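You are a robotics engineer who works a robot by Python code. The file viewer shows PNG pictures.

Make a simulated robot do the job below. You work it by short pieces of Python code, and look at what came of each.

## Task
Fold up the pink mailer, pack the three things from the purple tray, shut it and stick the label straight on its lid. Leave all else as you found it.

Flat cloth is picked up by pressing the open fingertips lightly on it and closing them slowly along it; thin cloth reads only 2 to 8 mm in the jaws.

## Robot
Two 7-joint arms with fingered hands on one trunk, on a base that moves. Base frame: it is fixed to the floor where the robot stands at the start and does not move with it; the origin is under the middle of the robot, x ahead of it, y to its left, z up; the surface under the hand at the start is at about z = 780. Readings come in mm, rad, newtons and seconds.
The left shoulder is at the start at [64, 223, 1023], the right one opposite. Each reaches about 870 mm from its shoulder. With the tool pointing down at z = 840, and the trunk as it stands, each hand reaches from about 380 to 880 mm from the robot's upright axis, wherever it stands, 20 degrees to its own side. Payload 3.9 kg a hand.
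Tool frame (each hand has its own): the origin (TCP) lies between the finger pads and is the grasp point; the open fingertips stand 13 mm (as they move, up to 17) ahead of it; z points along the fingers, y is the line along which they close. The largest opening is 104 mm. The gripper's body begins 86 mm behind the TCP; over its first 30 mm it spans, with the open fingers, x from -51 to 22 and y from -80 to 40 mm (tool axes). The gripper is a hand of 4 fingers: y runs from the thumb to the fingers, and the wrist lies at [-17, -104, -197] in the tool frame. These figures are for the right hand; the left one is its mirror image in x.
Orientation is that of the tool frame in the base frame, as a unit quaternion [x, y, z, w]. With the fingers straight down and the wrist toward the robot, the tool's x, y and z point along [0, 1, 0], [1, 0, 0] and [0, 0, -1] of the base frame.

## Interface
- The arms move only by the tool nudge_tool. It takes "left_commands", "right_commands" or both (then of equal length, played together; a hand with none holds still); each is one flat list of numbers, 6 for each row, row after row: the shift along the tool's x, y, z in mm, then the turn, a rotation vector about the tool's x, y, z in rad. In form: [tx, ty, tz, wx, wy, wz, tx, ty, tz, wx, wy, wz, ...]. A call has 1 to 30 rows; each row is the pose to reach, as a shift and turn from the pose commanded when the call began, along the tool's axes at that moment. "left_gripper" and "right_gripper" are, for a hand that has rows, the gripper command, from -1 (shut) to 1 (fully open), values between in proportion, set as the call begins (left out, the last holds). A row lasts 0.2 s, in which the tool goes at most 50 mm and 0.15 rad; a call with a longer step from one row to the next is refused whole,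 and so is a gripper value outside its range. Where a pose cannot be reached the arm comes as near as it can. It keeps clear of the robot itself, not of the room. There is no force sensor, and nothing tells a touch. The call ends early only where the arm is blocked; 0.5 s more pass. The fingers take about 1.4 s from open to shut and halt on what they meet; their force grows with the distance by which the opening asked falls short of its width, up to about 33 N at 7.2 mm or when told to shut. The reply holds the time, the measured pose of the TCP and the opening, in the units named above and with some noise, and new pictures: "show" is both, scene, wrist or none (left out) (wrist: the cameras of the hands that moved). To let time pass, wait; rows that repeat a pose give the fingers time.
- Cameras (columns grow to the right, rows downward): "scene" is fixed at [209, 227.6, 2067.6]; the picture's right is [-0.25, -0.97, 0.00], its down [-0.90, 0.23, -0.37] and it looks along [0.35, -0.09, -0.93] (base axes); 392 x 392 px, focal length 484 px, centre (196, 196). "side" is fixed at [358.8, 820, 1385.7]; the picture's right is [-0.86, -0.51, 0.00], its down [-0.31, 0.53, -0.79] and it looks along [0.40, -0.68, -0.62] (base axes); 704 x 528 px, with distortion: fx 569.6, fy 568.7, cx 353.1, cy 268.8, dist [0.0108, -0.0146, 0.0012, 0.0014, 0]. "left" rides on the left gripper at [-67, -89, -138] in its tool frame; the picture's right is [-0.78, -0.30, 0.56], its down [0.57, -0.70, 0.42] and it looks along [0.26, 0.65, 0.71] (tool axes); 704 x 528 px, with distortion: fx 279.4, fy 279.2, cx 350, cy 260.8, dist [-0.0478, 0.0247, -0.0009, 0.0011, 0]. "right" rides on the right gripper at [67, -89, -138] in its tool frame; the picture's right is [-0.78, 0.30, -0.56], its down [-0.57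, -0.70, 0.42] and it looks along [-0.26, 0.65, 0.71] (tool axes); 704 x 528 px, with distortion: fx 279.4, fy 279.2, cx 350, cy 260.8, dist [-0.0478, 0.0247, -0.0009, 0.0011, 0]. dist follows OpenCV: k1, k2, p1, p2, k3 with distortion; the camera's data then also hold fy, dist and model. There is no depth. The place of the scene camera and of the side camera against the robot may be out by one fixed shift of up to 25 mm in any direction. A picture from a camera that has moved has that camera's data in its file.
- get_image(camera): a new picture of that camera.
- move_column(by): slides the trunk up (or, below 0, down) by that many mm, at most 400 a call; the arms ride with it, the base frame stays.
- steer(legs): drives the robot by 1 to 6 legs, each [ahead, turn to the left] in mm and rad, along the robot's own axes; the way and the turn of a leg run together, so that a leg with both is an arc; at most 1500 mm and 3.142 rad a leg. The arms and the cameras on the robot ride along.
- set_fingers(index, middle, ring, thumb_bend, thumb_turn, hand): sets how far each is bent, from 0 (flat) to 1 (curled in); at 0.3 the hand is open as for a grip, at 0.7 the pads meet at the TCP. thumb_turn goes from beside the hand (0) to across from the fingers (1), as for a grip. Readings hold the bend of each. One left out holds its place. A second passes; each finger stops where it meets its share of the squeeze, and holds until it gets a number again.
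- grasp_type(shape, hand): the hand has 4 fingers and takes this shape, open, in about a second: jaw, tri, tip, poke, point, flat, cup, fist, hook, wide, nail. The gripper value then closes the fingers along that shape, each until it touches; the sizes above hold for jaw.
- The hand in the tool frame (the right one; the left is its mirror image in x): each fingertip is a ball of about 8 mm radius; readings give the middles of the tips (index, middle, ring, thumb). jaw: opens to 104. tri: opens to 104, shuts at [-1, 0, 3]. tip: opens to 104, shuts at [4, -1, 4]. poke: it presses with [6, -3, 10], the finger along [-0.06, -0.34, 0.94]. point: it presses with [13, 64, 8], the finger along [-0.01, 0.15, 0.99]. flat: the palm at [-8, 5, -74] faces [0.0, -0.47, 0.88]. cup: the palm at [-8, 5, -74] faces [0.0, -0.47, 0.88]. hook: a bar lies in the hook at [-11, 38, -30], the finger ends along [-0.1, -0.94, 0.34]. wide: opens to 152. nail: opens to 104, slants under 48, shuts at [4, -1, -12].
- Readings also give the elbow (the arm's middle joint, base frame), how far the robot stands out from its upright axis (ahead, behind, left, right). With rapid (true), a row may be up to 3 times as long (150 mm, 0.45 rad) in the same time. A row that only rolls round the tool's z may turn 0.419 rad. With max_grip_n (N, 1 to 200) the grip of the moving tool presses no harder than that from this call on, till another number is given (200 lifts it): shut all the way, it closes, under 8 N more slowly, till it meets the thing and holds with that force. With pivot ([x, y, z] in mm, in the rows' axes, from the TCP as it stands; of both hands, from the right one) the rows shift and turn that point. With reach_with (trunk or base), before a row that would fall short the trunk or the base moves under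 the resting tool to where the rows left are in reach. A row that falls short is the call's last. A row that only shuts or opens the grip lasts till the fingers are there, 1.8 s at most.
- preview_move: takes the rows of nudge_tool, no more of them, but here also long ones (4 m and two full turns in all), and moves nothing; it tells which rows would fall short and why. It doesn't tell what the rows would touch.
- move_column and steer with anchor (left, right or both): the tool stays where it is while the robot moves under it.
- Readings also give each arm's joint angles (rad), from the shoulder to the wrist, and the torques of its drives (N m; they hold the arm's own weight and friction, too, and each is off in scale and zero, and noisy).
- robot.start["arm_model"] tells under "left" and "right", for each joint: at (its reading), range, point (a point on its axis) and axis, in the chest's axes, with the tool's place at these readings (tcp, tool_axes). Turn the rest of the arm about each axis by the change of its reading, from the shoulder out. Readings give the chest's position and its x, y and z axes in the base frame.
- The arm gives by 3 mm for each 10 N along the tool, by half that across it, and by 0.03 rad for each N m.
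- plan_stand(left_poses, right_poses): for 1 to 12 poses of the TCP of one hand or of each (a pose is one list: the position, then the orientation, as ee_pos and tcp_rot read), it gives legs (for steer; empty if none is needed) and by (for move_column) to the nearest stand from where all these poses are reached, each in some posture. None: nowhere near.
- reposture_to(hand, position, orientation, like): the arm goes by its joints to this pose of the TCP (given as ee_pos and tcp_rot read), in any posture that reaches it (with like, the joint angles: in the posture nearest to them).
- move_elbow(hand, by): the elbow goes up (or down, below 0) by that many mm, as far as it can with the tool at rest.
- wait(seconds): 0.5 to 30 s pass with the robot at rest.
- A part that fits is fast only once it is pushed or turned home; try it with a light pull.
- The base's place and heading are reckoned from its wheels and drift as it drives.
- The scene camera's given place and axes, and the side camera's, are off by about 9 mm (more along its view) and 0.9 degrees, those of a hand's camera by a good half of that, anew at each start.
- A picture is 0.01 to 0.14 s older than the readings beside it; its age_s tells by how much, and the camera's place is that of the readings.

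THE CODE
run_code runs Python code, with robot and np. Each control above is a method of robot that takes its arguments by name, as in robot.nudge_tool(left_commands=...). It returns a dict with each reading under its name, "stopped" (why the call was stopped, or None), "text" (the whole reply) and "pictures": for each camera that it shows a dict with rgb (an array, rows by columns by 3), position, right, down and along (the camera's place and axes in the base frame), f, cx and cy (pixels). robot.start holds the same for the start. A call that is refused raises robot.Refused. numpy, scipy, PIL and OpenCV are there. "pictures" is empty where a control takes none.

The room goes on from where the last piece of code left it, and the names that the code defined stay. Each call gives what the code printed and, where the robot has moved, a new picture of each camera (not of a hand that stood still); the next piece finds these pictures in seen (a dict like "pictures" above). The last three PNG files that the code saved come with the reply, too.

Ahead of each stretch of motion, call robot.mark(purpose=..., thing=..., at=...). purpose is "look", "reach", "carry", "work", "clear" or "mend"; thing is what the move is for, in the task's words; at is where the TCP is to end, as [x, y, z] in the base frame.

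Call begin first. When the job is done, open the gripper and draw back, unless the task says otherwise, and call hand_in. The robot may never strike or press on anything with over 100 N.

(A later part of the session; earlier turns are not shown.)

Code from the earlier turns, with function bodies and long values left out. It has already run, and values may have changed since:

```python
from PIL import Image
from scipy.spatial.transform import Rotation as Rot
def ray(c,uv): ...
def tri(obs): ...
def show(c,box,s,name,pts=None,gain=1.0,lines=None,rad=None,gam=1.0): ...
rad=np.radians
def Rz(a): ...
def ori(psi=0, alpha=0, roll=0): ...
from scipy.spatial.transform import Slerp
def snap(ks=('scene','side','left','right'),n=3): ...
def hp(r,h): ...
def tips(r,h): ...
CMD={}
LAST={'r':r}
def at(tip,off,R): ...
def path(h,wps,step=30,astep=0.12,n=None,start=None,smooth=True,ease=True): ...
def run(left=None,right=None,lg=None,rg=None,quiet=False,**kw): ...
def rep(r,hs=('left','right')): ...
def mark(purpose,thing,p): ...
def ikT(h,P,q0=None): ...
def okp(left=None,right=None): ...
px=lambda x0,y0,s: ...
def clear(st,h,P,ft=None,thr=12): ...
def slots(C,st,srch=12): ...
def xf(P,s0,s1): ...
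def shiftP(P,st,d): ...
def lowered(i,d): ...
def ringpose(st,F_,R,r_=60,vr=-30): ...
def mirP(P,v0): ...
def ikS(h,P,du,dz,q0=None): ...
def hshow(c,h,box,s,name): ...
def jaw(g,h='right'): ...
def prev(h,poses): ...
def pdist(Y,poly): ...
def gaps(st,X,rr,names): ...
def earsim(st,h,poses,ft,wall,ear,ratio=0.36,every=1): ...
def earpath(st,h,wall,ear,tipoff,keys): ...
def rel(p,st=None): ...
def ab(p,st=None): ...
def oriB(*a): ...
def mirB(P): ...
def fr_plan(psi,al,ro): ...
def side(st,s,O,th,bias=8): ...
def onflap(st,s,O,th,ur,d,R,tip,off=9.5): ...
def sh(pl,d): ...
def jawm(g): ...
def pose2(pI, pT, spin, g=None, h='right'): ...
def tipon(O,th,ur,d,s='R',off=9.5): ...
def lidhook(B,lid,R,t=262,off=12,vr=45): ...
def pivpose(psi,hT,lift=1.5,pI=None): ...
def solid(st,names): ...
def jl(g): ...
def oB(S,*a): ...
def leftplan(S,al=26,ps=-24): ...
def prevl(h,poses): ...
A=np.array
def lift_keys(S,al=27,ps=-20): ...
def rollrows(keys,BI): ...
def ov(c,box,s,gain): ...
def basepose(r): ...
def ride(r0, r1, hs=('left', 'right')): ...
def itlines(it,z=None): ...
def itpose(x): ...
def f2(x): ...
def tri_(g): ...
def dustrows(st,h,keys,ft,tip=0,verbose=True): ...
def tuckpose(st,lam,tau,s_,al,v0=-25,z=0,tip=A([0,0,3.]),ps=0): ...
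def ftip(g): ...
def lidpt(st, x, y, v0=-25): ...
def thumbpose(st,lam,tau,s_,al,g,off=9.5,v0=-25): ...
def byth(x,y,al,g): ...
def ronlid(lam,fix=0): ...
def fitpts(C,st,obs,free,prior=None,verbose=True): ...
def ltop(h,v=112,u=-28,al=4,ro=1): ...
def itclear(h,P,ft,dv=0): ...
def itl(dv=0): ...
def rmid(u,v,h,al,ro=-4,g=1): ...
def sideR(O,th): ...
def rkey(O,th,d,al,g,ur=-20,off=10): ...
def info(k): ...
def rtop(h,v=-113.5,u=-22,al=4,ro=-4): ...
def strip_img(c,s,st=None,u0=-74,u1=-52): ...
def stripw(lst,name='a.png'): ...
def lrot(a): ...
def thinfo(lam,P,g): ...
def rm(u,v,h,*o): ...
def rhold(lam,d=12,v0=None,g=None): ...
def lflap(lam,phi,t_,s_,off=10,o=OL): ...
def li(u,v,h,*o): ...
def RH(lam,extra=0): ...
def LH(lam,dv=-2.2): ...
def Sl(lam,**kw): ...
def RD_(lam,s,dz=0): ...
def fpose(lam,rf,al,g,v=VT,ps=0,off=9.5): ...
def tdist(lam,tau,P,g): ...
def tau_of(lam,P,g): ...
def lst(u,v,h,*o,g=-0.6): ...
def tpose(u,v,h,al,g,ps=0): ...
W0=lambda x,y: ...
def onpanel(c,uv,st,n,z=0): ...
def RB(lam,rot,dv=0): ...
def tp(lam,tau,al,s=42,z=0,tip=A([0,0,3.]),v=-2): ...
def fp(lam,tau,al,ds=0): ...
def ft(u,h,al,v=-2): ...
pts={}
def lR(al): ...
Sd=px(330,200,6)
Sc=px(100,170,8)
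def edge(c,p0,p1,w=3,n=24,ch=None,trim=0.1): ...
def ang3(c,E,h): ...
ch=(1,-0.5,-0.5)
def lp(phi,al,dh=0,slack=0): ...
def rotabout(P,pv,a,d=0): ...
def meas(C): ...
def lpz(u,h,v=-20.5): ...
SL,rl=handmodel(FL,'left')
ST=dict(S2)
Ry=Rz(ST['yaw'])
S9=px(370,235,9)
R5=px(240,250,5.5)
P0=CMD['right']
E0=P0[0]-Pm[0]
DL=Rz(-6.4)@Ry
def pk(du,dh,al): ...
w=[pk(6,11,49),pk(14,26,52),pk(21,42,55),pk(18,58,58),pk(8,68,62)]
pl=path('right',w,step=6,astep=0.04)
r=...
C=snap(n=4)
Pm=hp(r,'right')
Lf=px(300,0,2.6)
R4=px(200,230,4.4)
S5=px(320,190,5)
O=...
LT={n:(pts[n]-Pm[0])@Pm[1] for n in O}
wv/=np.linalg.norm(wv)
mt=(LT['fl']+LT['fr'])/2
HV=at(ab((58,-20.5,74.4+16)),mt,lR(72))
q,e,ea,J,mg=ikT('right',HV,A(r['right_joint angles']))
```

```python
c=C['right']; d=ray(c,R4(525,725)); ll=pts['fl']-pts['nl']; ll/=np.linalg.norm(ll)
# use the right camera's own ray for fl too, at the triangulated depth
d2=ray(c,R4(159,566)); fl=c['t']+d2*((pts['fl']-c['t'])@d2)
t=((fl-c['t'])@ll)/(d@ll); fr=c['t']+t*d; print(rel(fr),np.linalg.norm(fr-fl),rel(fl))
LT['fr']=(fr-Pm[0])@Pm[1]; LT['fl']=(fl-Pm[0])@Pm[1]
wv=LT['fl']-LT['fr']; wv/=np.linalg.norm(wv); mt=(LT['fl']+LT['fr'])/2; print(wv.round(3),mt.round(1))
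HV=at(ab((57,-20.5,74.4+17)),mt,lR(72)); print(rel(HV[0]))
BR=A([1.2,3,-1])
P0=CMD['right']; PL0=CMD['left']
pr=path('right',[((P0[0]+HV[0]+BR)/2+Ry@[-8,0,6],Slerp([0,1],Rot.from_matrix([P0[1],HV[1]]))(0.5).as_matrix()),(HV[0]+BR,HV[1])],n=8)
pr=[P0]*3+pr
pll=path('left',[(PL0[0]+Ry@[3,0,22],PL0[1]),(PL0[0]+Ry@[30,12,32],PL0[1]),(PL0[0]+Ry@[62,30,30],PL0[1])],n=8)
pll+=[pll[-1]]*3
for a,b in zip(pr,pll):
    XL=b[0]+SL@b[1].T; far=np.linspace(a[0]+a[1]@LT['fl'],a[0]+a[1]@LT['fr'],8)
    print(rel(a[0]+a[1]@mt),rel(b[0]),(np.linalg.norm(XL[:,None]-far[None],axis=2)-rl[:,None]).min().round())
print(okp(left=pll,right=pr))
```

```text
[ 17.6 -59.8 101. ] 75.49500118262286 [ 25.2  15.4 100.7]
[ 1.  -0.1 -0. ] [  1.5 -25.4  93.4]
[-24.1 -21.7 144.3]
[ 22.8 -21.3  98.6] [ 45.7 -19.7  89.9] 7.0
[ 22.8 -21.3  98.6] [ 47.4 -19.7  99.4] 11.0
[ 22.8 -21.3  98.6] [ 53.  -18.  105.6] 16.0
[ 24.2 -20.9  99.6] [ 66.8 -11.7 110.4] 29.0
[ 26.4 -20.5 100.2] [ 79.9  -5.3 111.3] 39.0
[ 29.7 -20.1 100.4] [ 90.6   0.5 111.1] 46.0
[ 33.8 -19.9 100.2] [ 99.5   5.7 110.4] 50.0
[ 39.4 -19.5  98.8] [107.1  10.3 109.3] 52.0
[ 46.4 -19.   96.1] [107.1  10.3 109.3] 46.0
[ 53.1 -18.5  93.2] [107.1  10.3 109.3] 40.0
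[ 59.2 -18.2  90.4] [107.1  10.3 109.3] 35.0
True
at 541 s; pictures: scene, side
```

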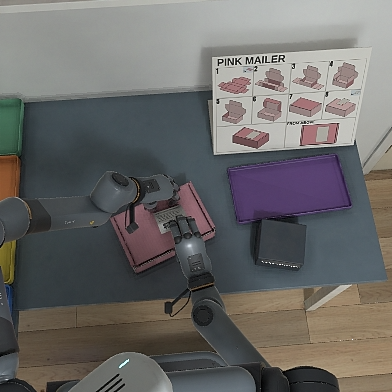

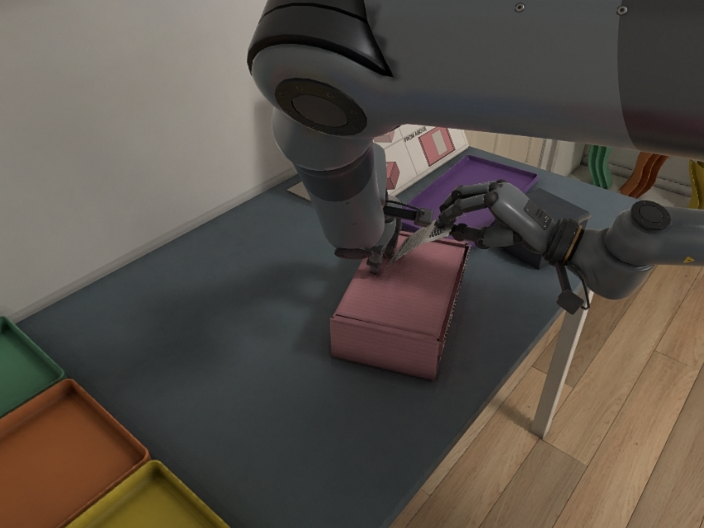

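```python
mark('mend','label',HV[0])
r=run(left=pll,right=pr)
print(np.round(r['right_fingertips'],1))
C=snap(n=6); Pm=hp(r,'right')
TG=[ab(p) for p in [(58.5,17.5,74.4),(58.5,-58.1,74.4),(-56.5,-58.1,72),(-56.5,17.5,72),(58.5,17.5,74.4)]]
EP=[Pm[0]+Pm[1]@LT[k] for k in ('nl','fl','fr')]
show(C['left'],(300,60,704,400),2.6,'a.png',gain=1.2,lines=[TG],pts=EP)
show(C['side'],(330,200,500,340),6,'b.png',gain=1.3,lines=[TG],pts=EP)
show(C['scene'],(100,170,220,280),8,'c.png',gain=1.0,lines=[TG],pts=EP)
```

```text
left tcp [ 77.7 -45.6 109.5] err [0.1 4.3 0.2] aerr [-0.2  0.1  0.3] gap 30.4 q [  90.   40. -130.   80.   18.   13.   74.] elb [-172.  219.  527.]
    tips [[79.1, -69.7, 105.1], [97.1, -62.5, 106.3], [116.5, -54.8, 112.4], [68.8, -23.1, 106.2]] bend [0.58, 0.58, 0.58, 0.58, 1.0]
right tcp [ -32.7 -127.6  143.8] err [-1.6 -2.3  0.5] aerr [ 0.1 -0.3 -0. ] gap 1.1 q [ -7.  27. -49. 106.  60.  43. -46.] elb [-484. -429.  236.]
    tips [[-30.6, -120.1, 150.2], [-24.4, -137.6, 149.6], [-21.7, -155.8, 146.4], [-32.0, -126.7, 140.0]] bend [0.7, 0.7, 0.71, 0.72, 1.0]
[[  6.8   7.    2.4]
 [-11.7   7.7   2.4]
 [-30.    4.9  -0.2]
 [  0.3  -3.4   2.1]]
at 544 s; pictures: scene, right, left, side, a.png, b.png, c.png
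```

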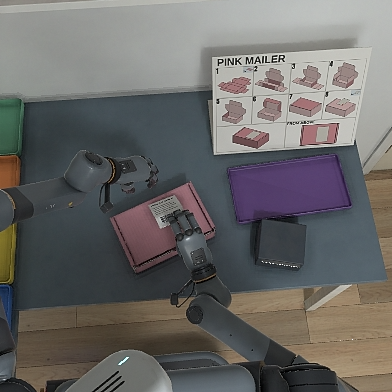

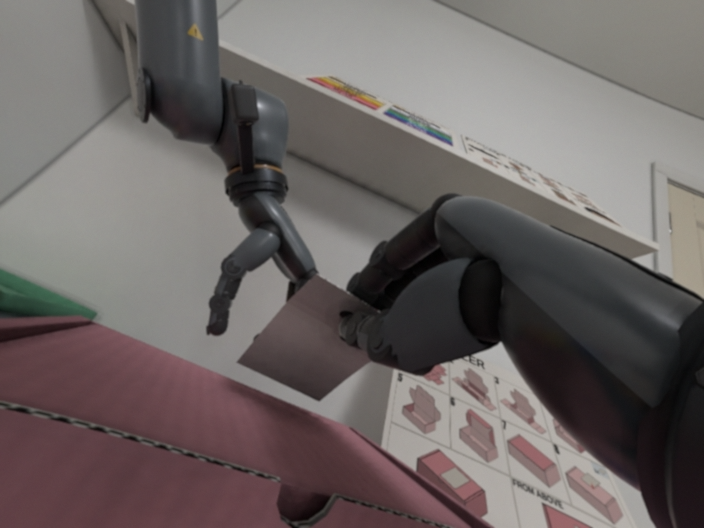

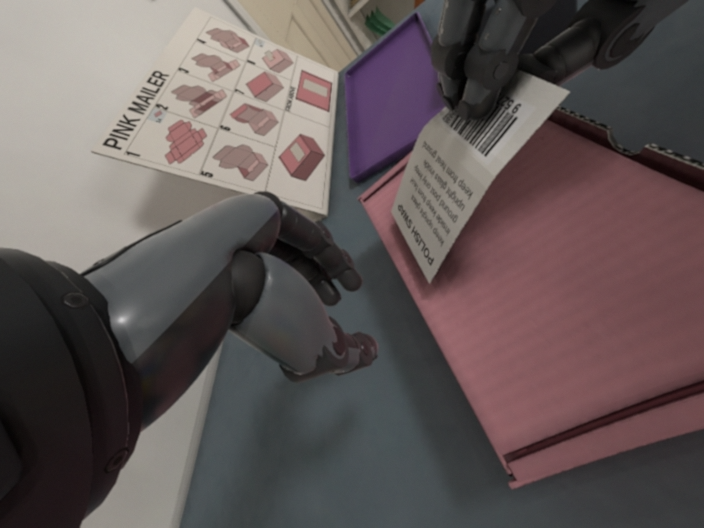

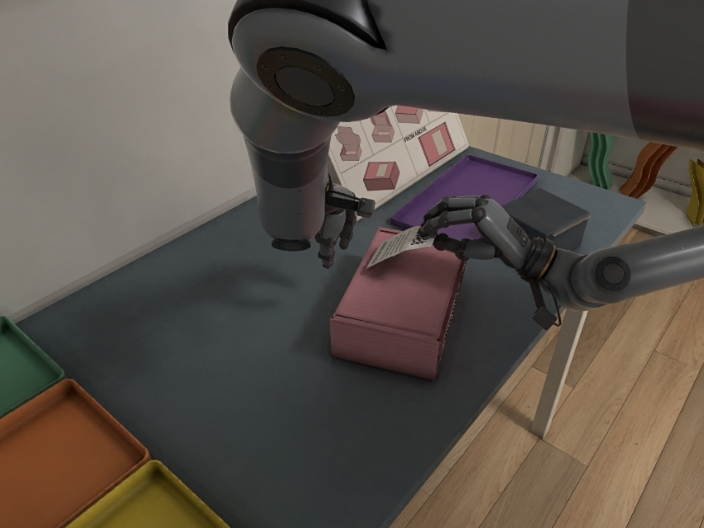

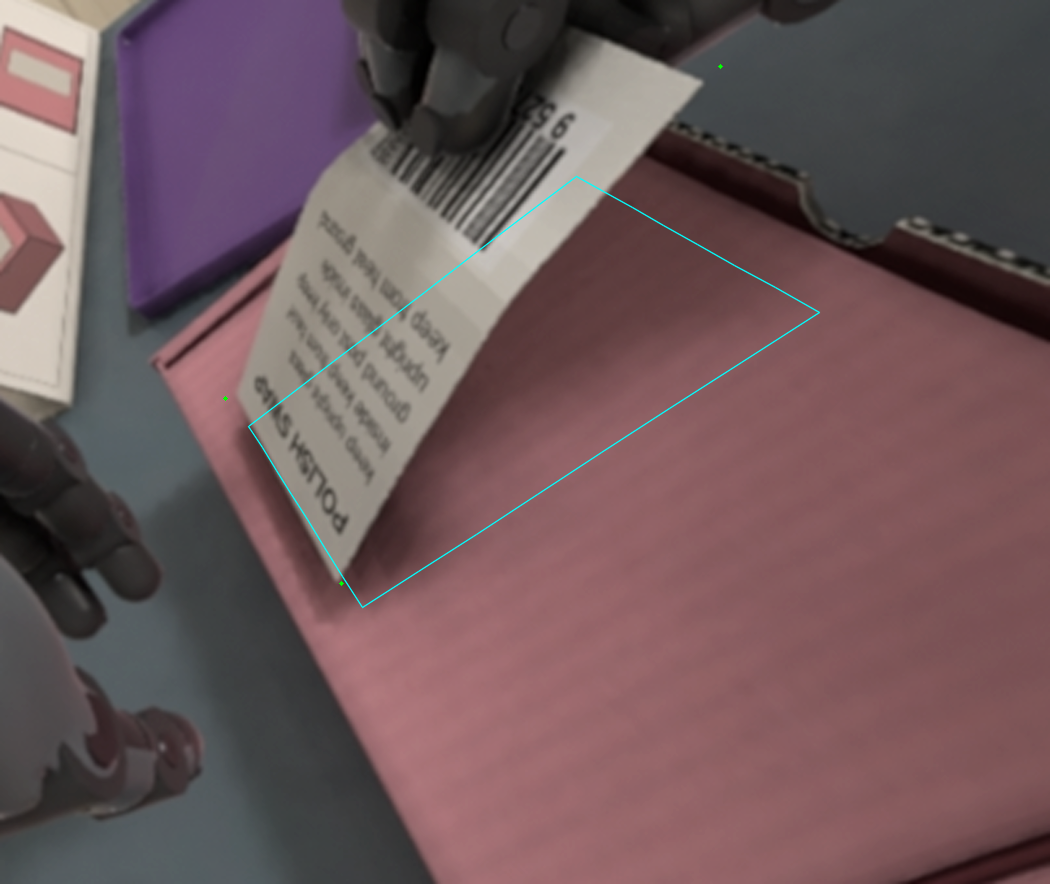

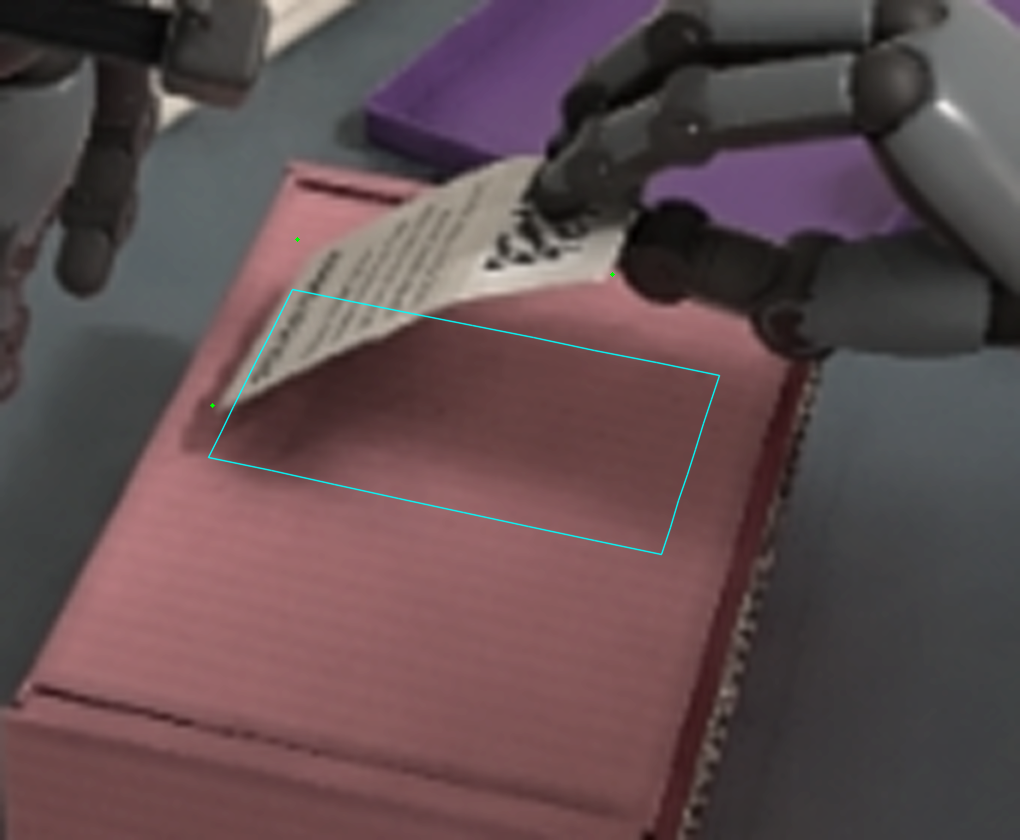

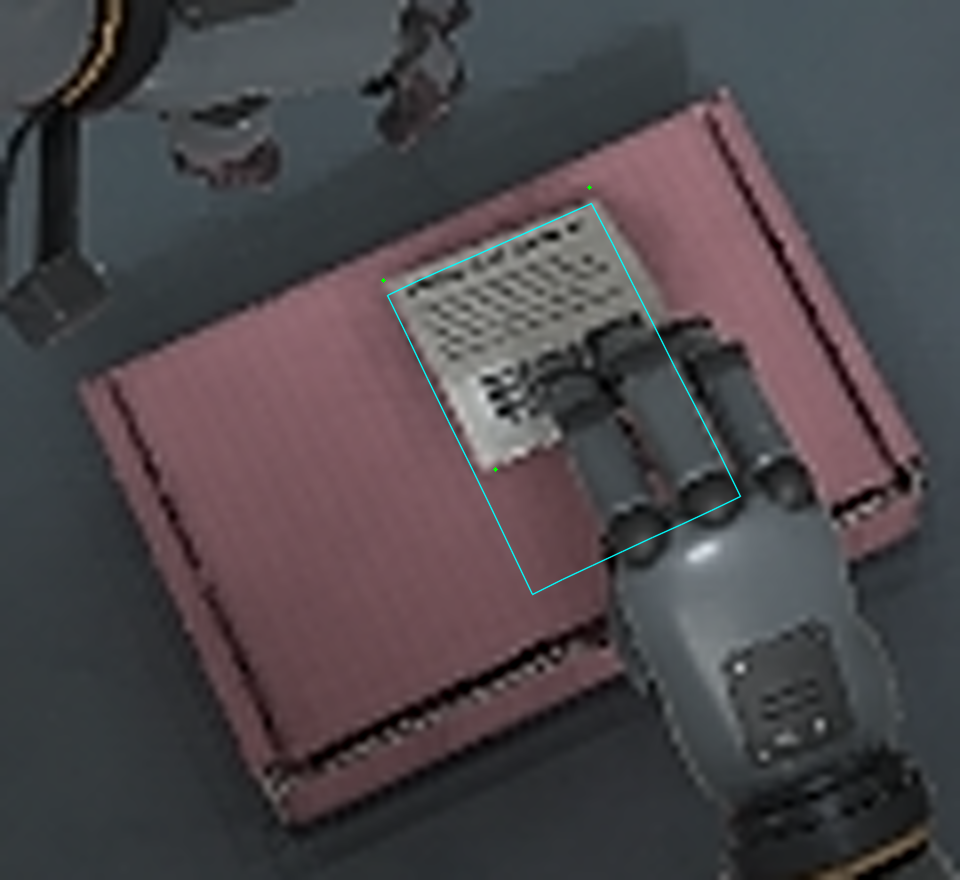

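```python
Lf=px(300,60,2.6)
O={'fl':[('left',Lf(338,582)),('side',Sd(217,411)),('scene',Sc(384,284)),('right',W0(236,364))],
   'fr':[('left',Lf(236,390)),('side',Sd(305,250)),('scene',Sc(594,198)),('right',W0(320,401))],
   'nl':[('left',Lf(703,81)),('side',Sd(606,281)),('scene',Sc(490,473)),('right',W0(318,276))],
   'kl':[('left',Lf(505,310)),('side',Sd(440,303))]}
for n,o in O.items():
    X,e=tri([(C[k],uv) for k,uv in o]); pts[n]=X; print(n,rel(X),e,((X-Pm[0])@Pm[1]).round(1))
def plane(c,E):
    D=A([ray(c,e) for e in E]); return np.linalg.svd(D)[2][-1]
def line3(obs):
    N=A([plane(c,E) for c,E in obs]); d=np.linalg.svd(N)[2][-1]@Ry; d*=np.sign(d[np.abs(d).argmax()]); return d
def yawv(d): return round(np.degrees(np.arctan2(-d[0],d[1])),2),round(np.degrees(np.arcsin(d[2])),2)
def backs(C):
    return [(C['scene'],edge(C['scene'],Sc(82,390),Sc(727,87),2.5,60,ch)),(C['side'],edge(C['side'],W0(331,316),W0(379,227),2,40,ch)),(C['left'],edge(C['left'],W0(359,199),W0(511,478),4,40,ch))]
B=backs(C); print('back',[ang3(c,E,74.5) for c,E in B],yawv(line3(B)))
g3=(0,1,1)
F=[(C['scene'],edge(C['scene'],Sc(384,284),Sc(594,198),1.5,24,g3)),(C['side'],edge(C['side'],Sd(217,411),Sd(305,250),1.5,24,g3)),(C['left'],edge(C['left'],Lf(338,582),Lf(236,390),3,24,g3))]
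print('far',[ang3(c,E,pts['fl'][2]) for c,E in F],yawv(line3(F)))
```

```text
fl [57.1 16.5 89.2] [1.7, 0.4, 0.6, 1.6] [ 37.5 -30.5  93. ]
fr [ 54.2 -58.9  88.6] [1.5, 1.0, 0.4, 1.7] [-37.8 -25.7  92.4]
nl [-37.2  18.1 150.9] [6.5, 0.6, 0.6, 2.3] [ 38.8  -0.4 -15.6]
kl [  1.   17.6 135.7] [1.9, 0.6] [39.1 -3.3 25.5]
back [(np.float64(0.23), array([74.8,  3.5]), 0.16), (np.float64(-0.05), array([74.5,  9.2]), 0.08), (np.float64(-0.09), array([75.9, 33.2]), 0.07)] (np.float64(-0.41), np.float64(-1.27))
far [(np.float64(-2.19), array([ 54.7, -19.6]), 0.61), (np.float64(-3.36), array([ 54.9, -18.4]), 0.11), (np.float64(-3.28), array([ 56.6, -18.7]), 0.1)] (np.float64(-3.36), np.float64(-1.31))
at 544 s; pictures: none, as the robot has not moved
```

```python
fm=(pts['fl']+pts['fr'])/2
P0=CMD['right']; E0=P0[0]-Pm[0]; dR=P0[1]@Pm[1].T; PmH=Pm
kt=A([1.2,-1.0,22.5]); km=Pm[0]+Pm[1]@kt; L2=np.linalg.norm(fm-km); ph0=np.degrees(np.arcsin((km[2]-fm[2])/L2)); print(rel(km),L2,ph0)
FE=ab((59,-20.5,74.6)); YC=3.0
def lp(phi,al,dh=0,slack=0,yc=None):
    yc=YC if yc is None else yc
    R0=Rz(yc)@PmH[1]; k0=Rz(yc)@(km-fm); lat=k0@(Ry@[0,1,0])
    R=Rot.from_rotvec(Ry@[0,1,0]*rad(72-al)).as_matrix()@R0
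    return at(FE+Ry@[-(L2-slack)*np.cos(rad(phi)),lat,L2*np.sin(rad(phi))+dh],kt,R)
kf=[(ph0,72,7,0),(ph0,72,0.5,0),(30,71,0,0),(21,69,0,0)]
w=[(lp(*k)[0]+E0,dR@lp(*k)[1]) for k in kf]
print([rel(lp(*k)[0]) for k in kf],rel(Pm[0]))
pl=path('right',w,step=4,astep=0.04)
if okp(right=pl):
    mark('mend','label',w[-1][0]); r=run(right=pl)
C=snap(n=6); Pm=hp(r,'right'); print(rel(Pm[0]))
show(C['left'],(300,60,704,400),2.6,'a.png',gain=1.2,lines=[TG])
show(C['side'],(330,200,500,340),6,'b.png',gain=1.3,lines=[TG])
show(C['scene'],(100,170,220,280),8,'c.png',gain=1.0,lines=[TG])
```

```text
[ -3.  -20.3 136.1] 75.26755557095395 38.82018409442628
[array([-20.8, -24.4, 136.5]), array([-20.8, -24.4, 130. ]), array([-27.2, -24.4, 120.3]), array([-32. , -24.4, 110.4])] [-24.2 -21.  143.8]
right tcp [ -38.1 -133.9  112. ] err [-1.1 -2.6  2.1] aerr [ 0.3 -0.1  0.2] gap 1.1 q [ -6.  30. -51. 102.  59.  43. -41.] elb [-473. -441.  239.]
    tips [[-36.1, -126.3, 118.2], [-29.0, -143.3, 117.4], [-25.3, -161.7, 112.7], [-38.5, -133.3, 107.5]] bend [0.71, 0.7, 0.71, 0.72, 1.0]
[-31.6 -24.9 112. ]
at 547 s; pictures: scene, right, side, a.png, b.png, c.png
```

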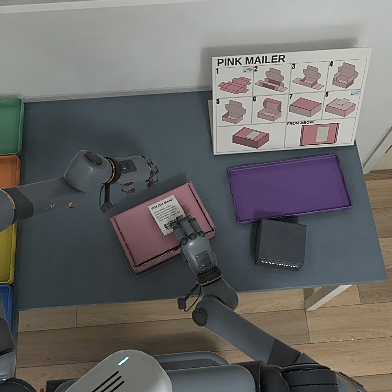

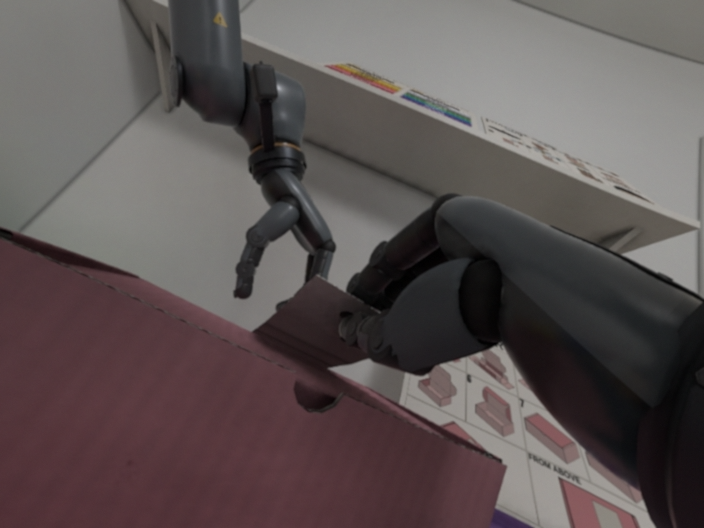

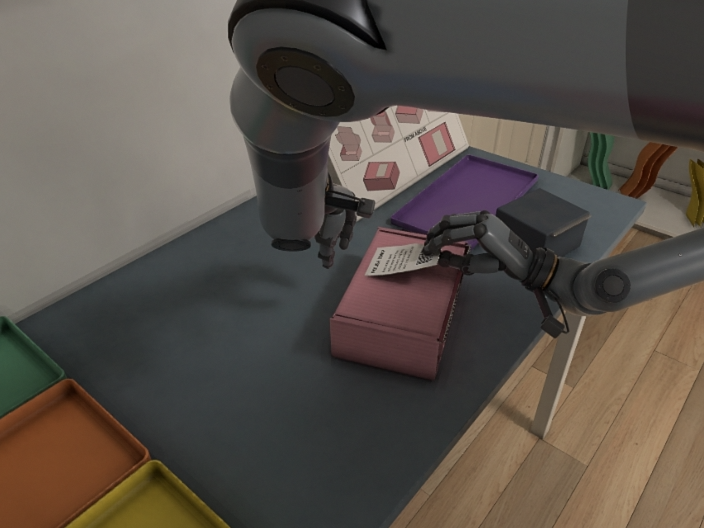

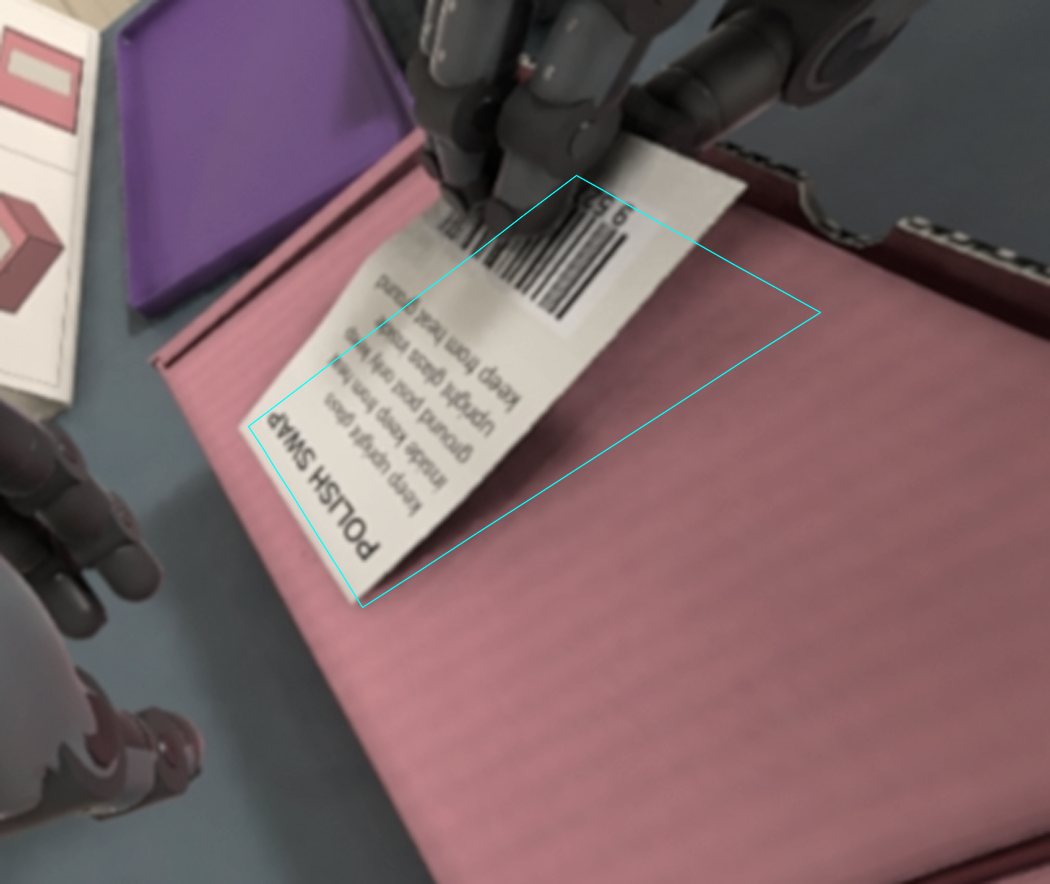

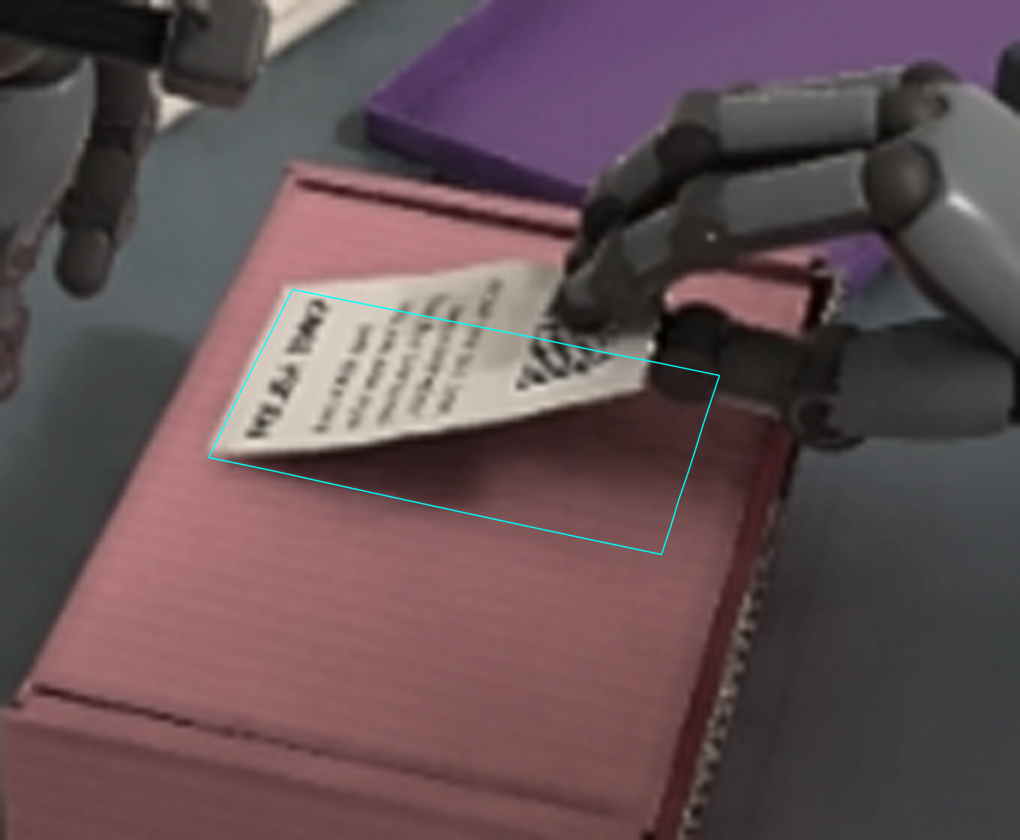

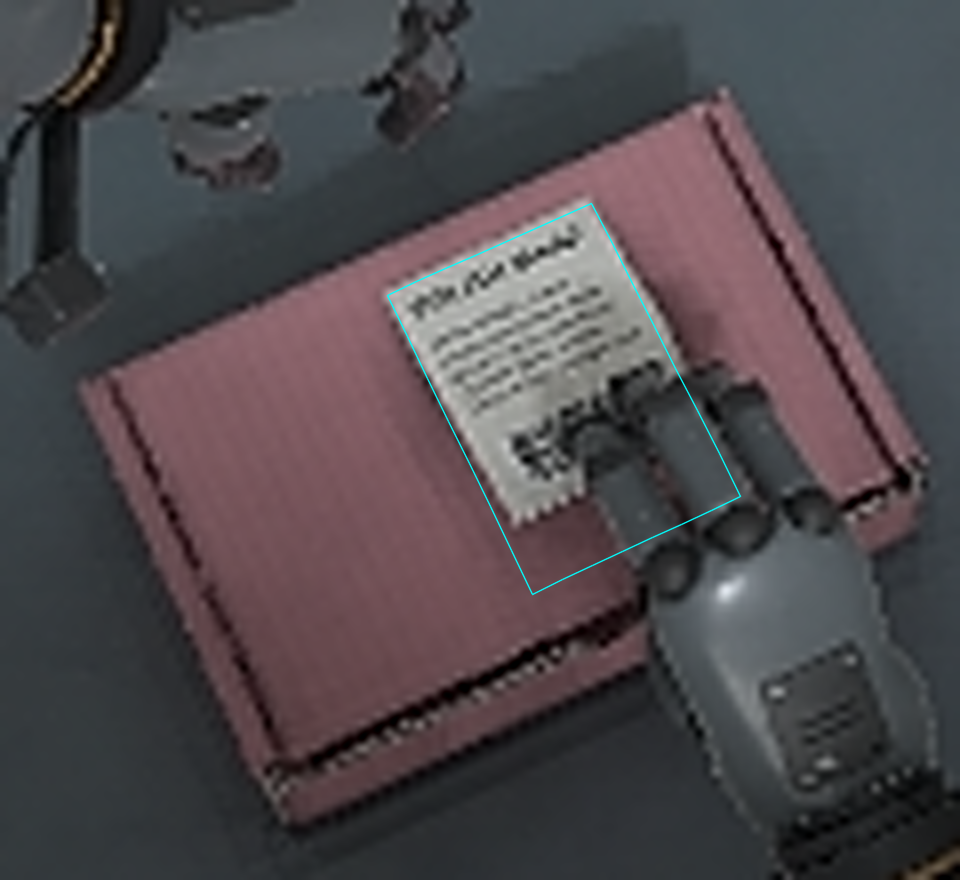

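```python
def meas(C):
    B=backs(C); print('back',[(float(ang3(c,E,74.5)[0]),float(ang3(c,E,74.5)[1][0])) for c,E in B])
    F=[(C['scene'],edge(C['scene'],Sc(385,292),Sc(590,198),1.5,24,ch)),(C['side'],edge(C['side'],Sd(207,455),Sd(288,286),1.5,24,g3)),(C['left'],edge(C['left'],Lf(353,605),Lf(239,427),3,24,g3))]
    print('far',[ang3(c,E,75) for c,E in F])
meas(C)
O={'fl':[('left',Lf(353,605)),('side',Sd(207,455)),('scene',Sc(385,292))],
   'fr':[('left',Lf(239,427)),('side',Sd(288,286)),('scene',Sc(590,198))],
   'nl':[('left',Lf(746,186)),('side',Sd(642,387)),('scene',Sc(515,526)),('right',W0(318,276))]}
for n,o in O.items():
    X,e=tri([(C[k],uv) for k,uv in o]); pts[n]=X; print(n,rel(X),e,((X-Pm[0])@Pm[1]).round(1))
FT=A(r['right_fingertips'])
for k in [(14,66),(9,63),(6,60),(4,58),(3,55)]:
    P=lp(*k); print(k,rel(P[0]),{n:v[:2] for n,v in clear(ST,'right',P,FT,25).items()})
```

```text
back [(0.21, 74.7), (-0.03, 74.4), (-0.09, 75.9)]
far [(np.float64(0.68), array([ 60.3, -20.2]), 0.15), (np.float64(0.83), array([ 59.8, -19.7]), 0.11), (np.float64(0.71), array([ 60.9, -18.9]), 0.05)]
fl [59.4 17.1 75.5] [1.9, 0.5, 0.2] [38.9 -4.5 99.3]
fr [ 60.3 -58.7  75.4] [1.3, 0.4, 0.2] [-36.7   1.   97.9]
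nl [-46.6  14.3 118.9] [6.6, 0.4, 1.0, 3.1] [ 39.7  -1.6 -15.3]
(14, 66) [-34.2 -24.4 102.7] {'F': (7.7, 't4'), 'lid': (13.5, 't4'), 'tuck': (14.3, 't4')}
(9, 63) [-35.  -24.4  97.3] {'F': (5.1, 't4'), 'lid': (10.5, 't6'), 'tuck': (11.8, 't6')}
(6, 60) [-34.9 -24.4  94.4] {'F': (4.8, 't4'), 'lid': (9.6, 't6'), 'tuck': (10.9, 't6')}
(4, 58) [-34.7 -24.4  92.4] {'F': (4.5, 't4'), 'lid': (9.0, 't7'), 'tuck': (10.3, 't6')}
(3, 55) [-34.1 -24.4  92.1] {'F': (6.5, 't4'), 'lid': (9.0, 't10'), 'tuck': (12.0, 't6')}
at 547 s; pictures: none, as the robot has not moved
```

```python
FE=ab((59.3,-20.5,74.6))
kf=[(15,66,0,0,2.4),(9,62,0,0,2.2),(4.5,57,0,0,2.2)]
E1=CMD['right'][0]-lp(21,69)[0]; 
w=[(lp(*k)[0]+E0+[0,0,-1.0],dR@lp(*k)[1]) for k in kf]
pl=path('right',w,step=3.5,astep=0.04)
if okp(right=pl):
    mark('mend','label',w[-1][0]); r=run(right=pl)
C=snap(n=6); Pm=hp(r,'right'); print(rel(Pm[0]),rel(lp(*kf[-1])[0])); meas(C)
show(C['left'],(300,60,704,400),2.6,'a.png',gain=1.2,lines=[TG])
show(C['side'],(330,200,500,340),6,'b.png',gain=1.3,lines=[TG])
show(C['scene'],(100,170,220,280),8,'c.png',gain=1.0,lines=[TG])
```

```text
right tcp [ -42.7 -133.7   93.4] err [-3.1 -2.6  1.5] aerr [ 0.3 -0.4  0.3] gap 1.0 q [-13.  25. -41. 110.  73.  25. -58.] elb [-512. -422.  234.]
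    tips [[-39.5, -125.6, 98.5], [-32.7, -142.8, 97.8], [-30.1, -161.0, 95.0], [-43.9, -133.4, 89.0]] bend [0.71, 0.7, 0.71, 0.72, 1.0]
[-35.7 -23.   93.4] [-34.2 -23.3  93.4]
back [(0.14, 75.0), (-0.02, 74.7), (-0.17, 76.2)]
far [(np.float64(-0.31), array([ 60. , -20.2]), 0.14), (np.float64(0.05), array([ 59.5, -19.6]), 0.06), (np.float64(-0.48), array([ 60.8, -18.9]), 0.04)]
at 549 s; pictures: scene, right, side, a.png, b.png, c.png
```

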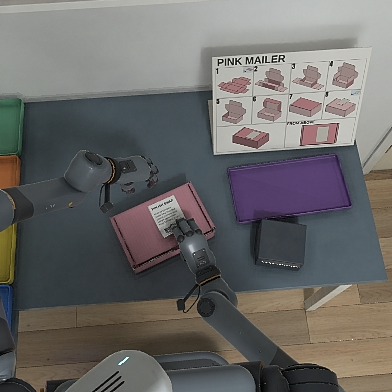

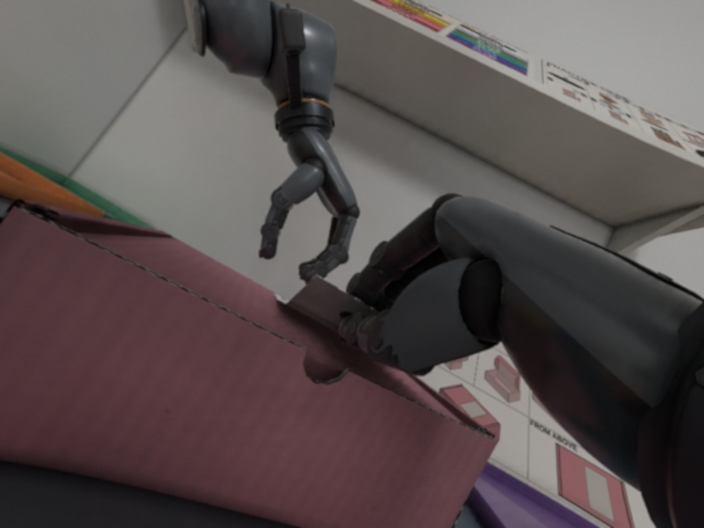

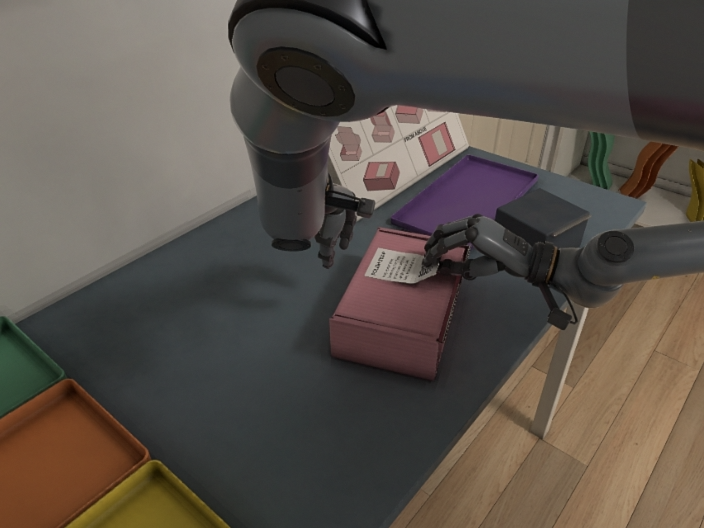

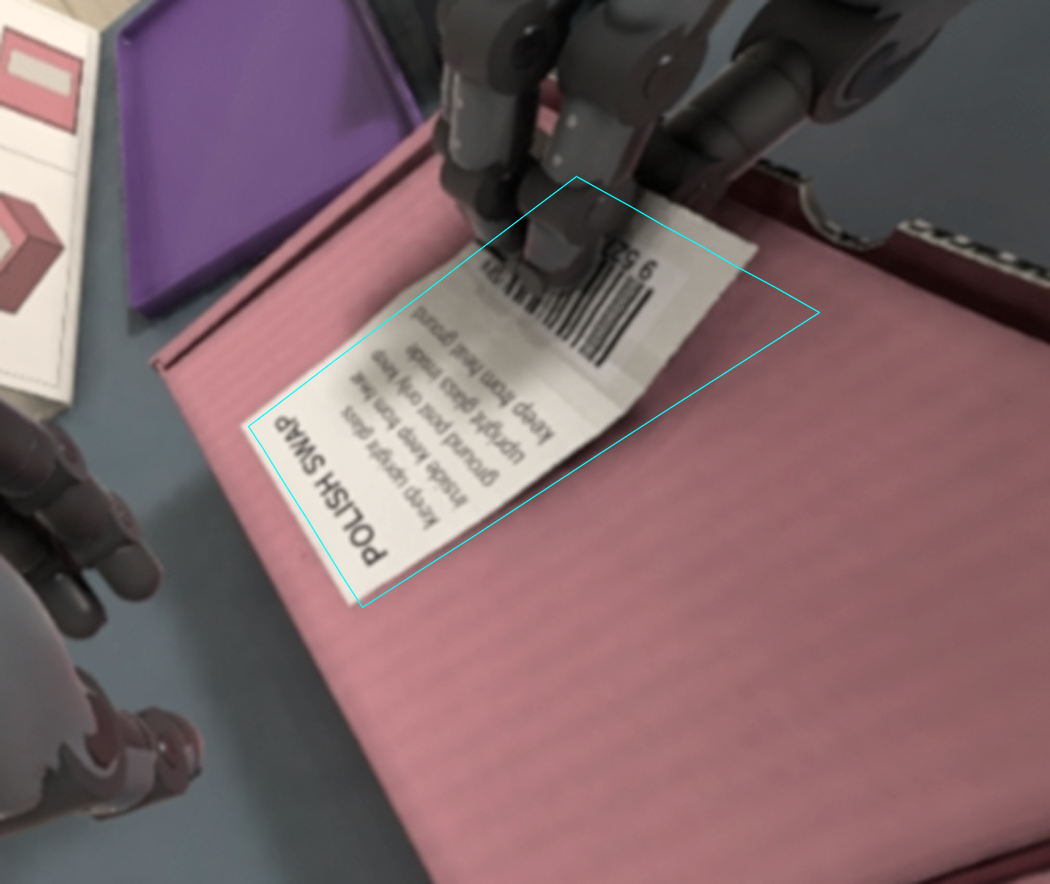

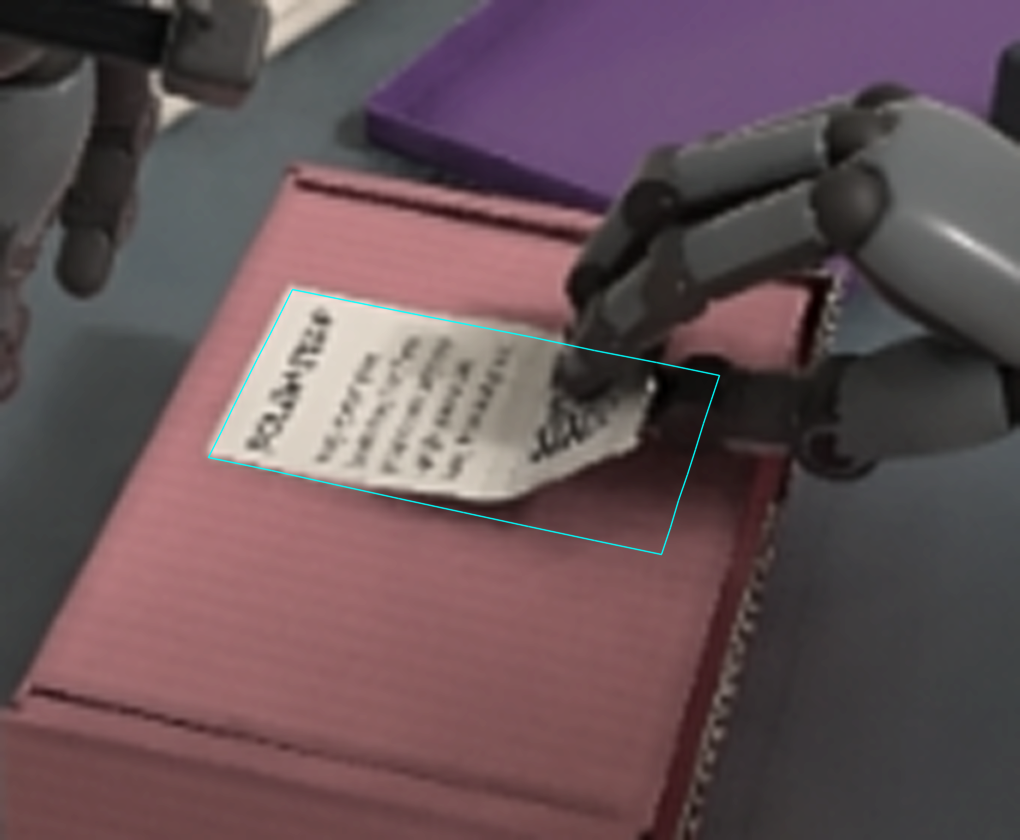

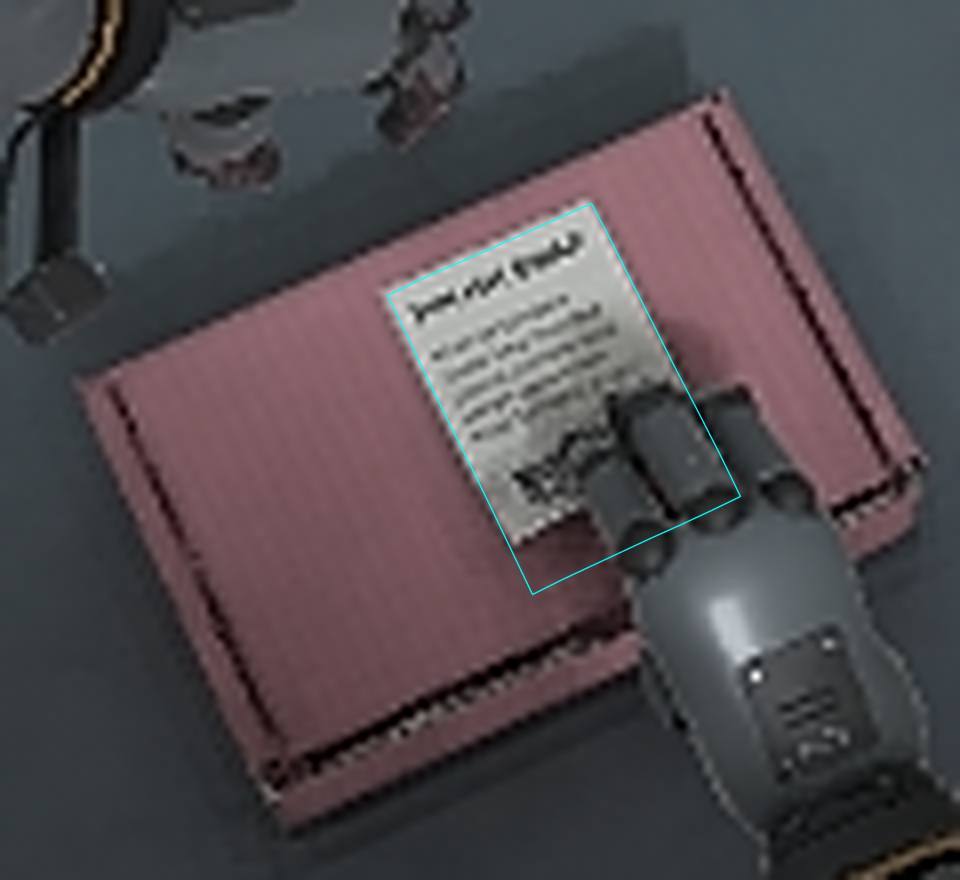

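```python
RP=Ry@Rot.from_euler('y',-3,degrees=True).as_matrix()@ori(-90,1.5,0)
BL=A([0,-3.5,-1.0])
pll=path('left',[lpz(70,103,-8),lpz(44,98,-19),lpz(40,89)],step=13,astep=0.08)+[lpz(40,85.5),lpz(40,82.5),lpz(40,80.5)]
mark('work','label',pll[-1][0])
r=run(left=pll); print([rel(t) for t in tips(r,'left')])
mark('clear','label',CMD['right'][0]+Ry@[-5,0,3.5])
r=robot.set_fingers(index=0.35,middle=0.35,ring=0.35,thumb_bend=0.68,hand='right'); LAST['r']=r; rep(r,['right']); print(np.round(r['right_fingertips'],1))
C0=snap(n=3)
P0=CMD['right']
r=run(right=path('right',[(P0[0]+Ry@[-5,0,3.5],P0[1])],n=3)); print(np.round(r['right_fingertips'],1)); rep(r,['left'])
C=snap(n=3)
def two(k,box,s,name,gain=1.3):
    Image.fromarray(np.hstack([show(c[k],box,s,None,gain=gain) for c in (C0,C)])).save(name)
two('left',(330,170,560,400),2.6,'a.png'); two('side',(350,220,480,310),4.6,'b.png'); two('right',(250,250,420,400),3.5,'c.png',2)
```

```text
left tcp [  27.4 -105.    90.1] err [1.2 2.5 7.8] aerr [0.2 0.5 0.4] gap 30.6 q [  87.   36. -126.   86.   17.    3.   75.] elb [-167.  209.  512.]
    tips [[28.5, -129.1, 85.7], [46.6, -122.0, 86.7], [66.1, -114.5, 92.5], [17.0, -82.4, 86.2]] bend [0.58, 0.58, 0.58, 0.58, 1.0]
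[array([ 32.1, -45.1,  85.7]), array([ 51.5, -45.1,  86.7]), array([ 72.5, -45.4,  92.5]), array([38.7,  2.6, 86.2])]
right tcp [ -40.6 -132.5   92.6] err [-1.1 -1.4  0.7] aerr [ 0.4 -0.5  0.5] gap 47.3 q [-13.  25. -41. 109.  73.  25. -58.] elb [-510. -419.  236.]
    tips [[-14.6, -114.0, 134.1], [-9.7, -135.5, 125.5], [-1.8, -155.9, 127.5], [-45.7, -134.7, 83.4]] bend [0.37, 0.42, 0.4, 0.65, 1.0]
[[ 11.1  51.    4.1]
 [-11.3  43.5   5.4]
 [-33.   46.6   3.7]
 [ -0.9 -10.7   0.3]]
right tcp [ -47.3 -134.9   96.8] err [-3.1 -1.9  1.4] aerr [ 0.3 -0.4  0.3] gap 37.0 q [-14.  26. -41. 111.  73.  24. -59.] elb [-517. -422.  239.]
    tips [[-20.7, -114.7, 139.5], [-13.8, -136.9, 139.5], [-7.1, -159.0, 135.2], [-48.9, -134.7, 98.1]] bend [0.36, 0.35, 0.36, 0.74, 1.0]
[[ 12.5  52.6   4.3]
 [-10.6  53.2   2.4]
 [-33.9  50.2   2.6]
 [  0.8   0.3  -1.9]]
left tcp [  24.9 -105.1   90.2] err [-1.3  2.4  7.9] aerr [0.2 0.3 0.3] gap 28.8 q [  87.   36. -126.   86.   17.    3.   75.] elb [-167.  209.  512.]
    tips [[26.0, -129.2, 85.8], [44.0, -122.1, 86.8], [63.6, -114.7, 92.8], [16.2, -83.7, 86.5]] bend [0.58, 0.58, 0.58, 0.6, 1.0]
at 556 s; pictures: scene, right, left, side, a.png, b.png, c.png
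```

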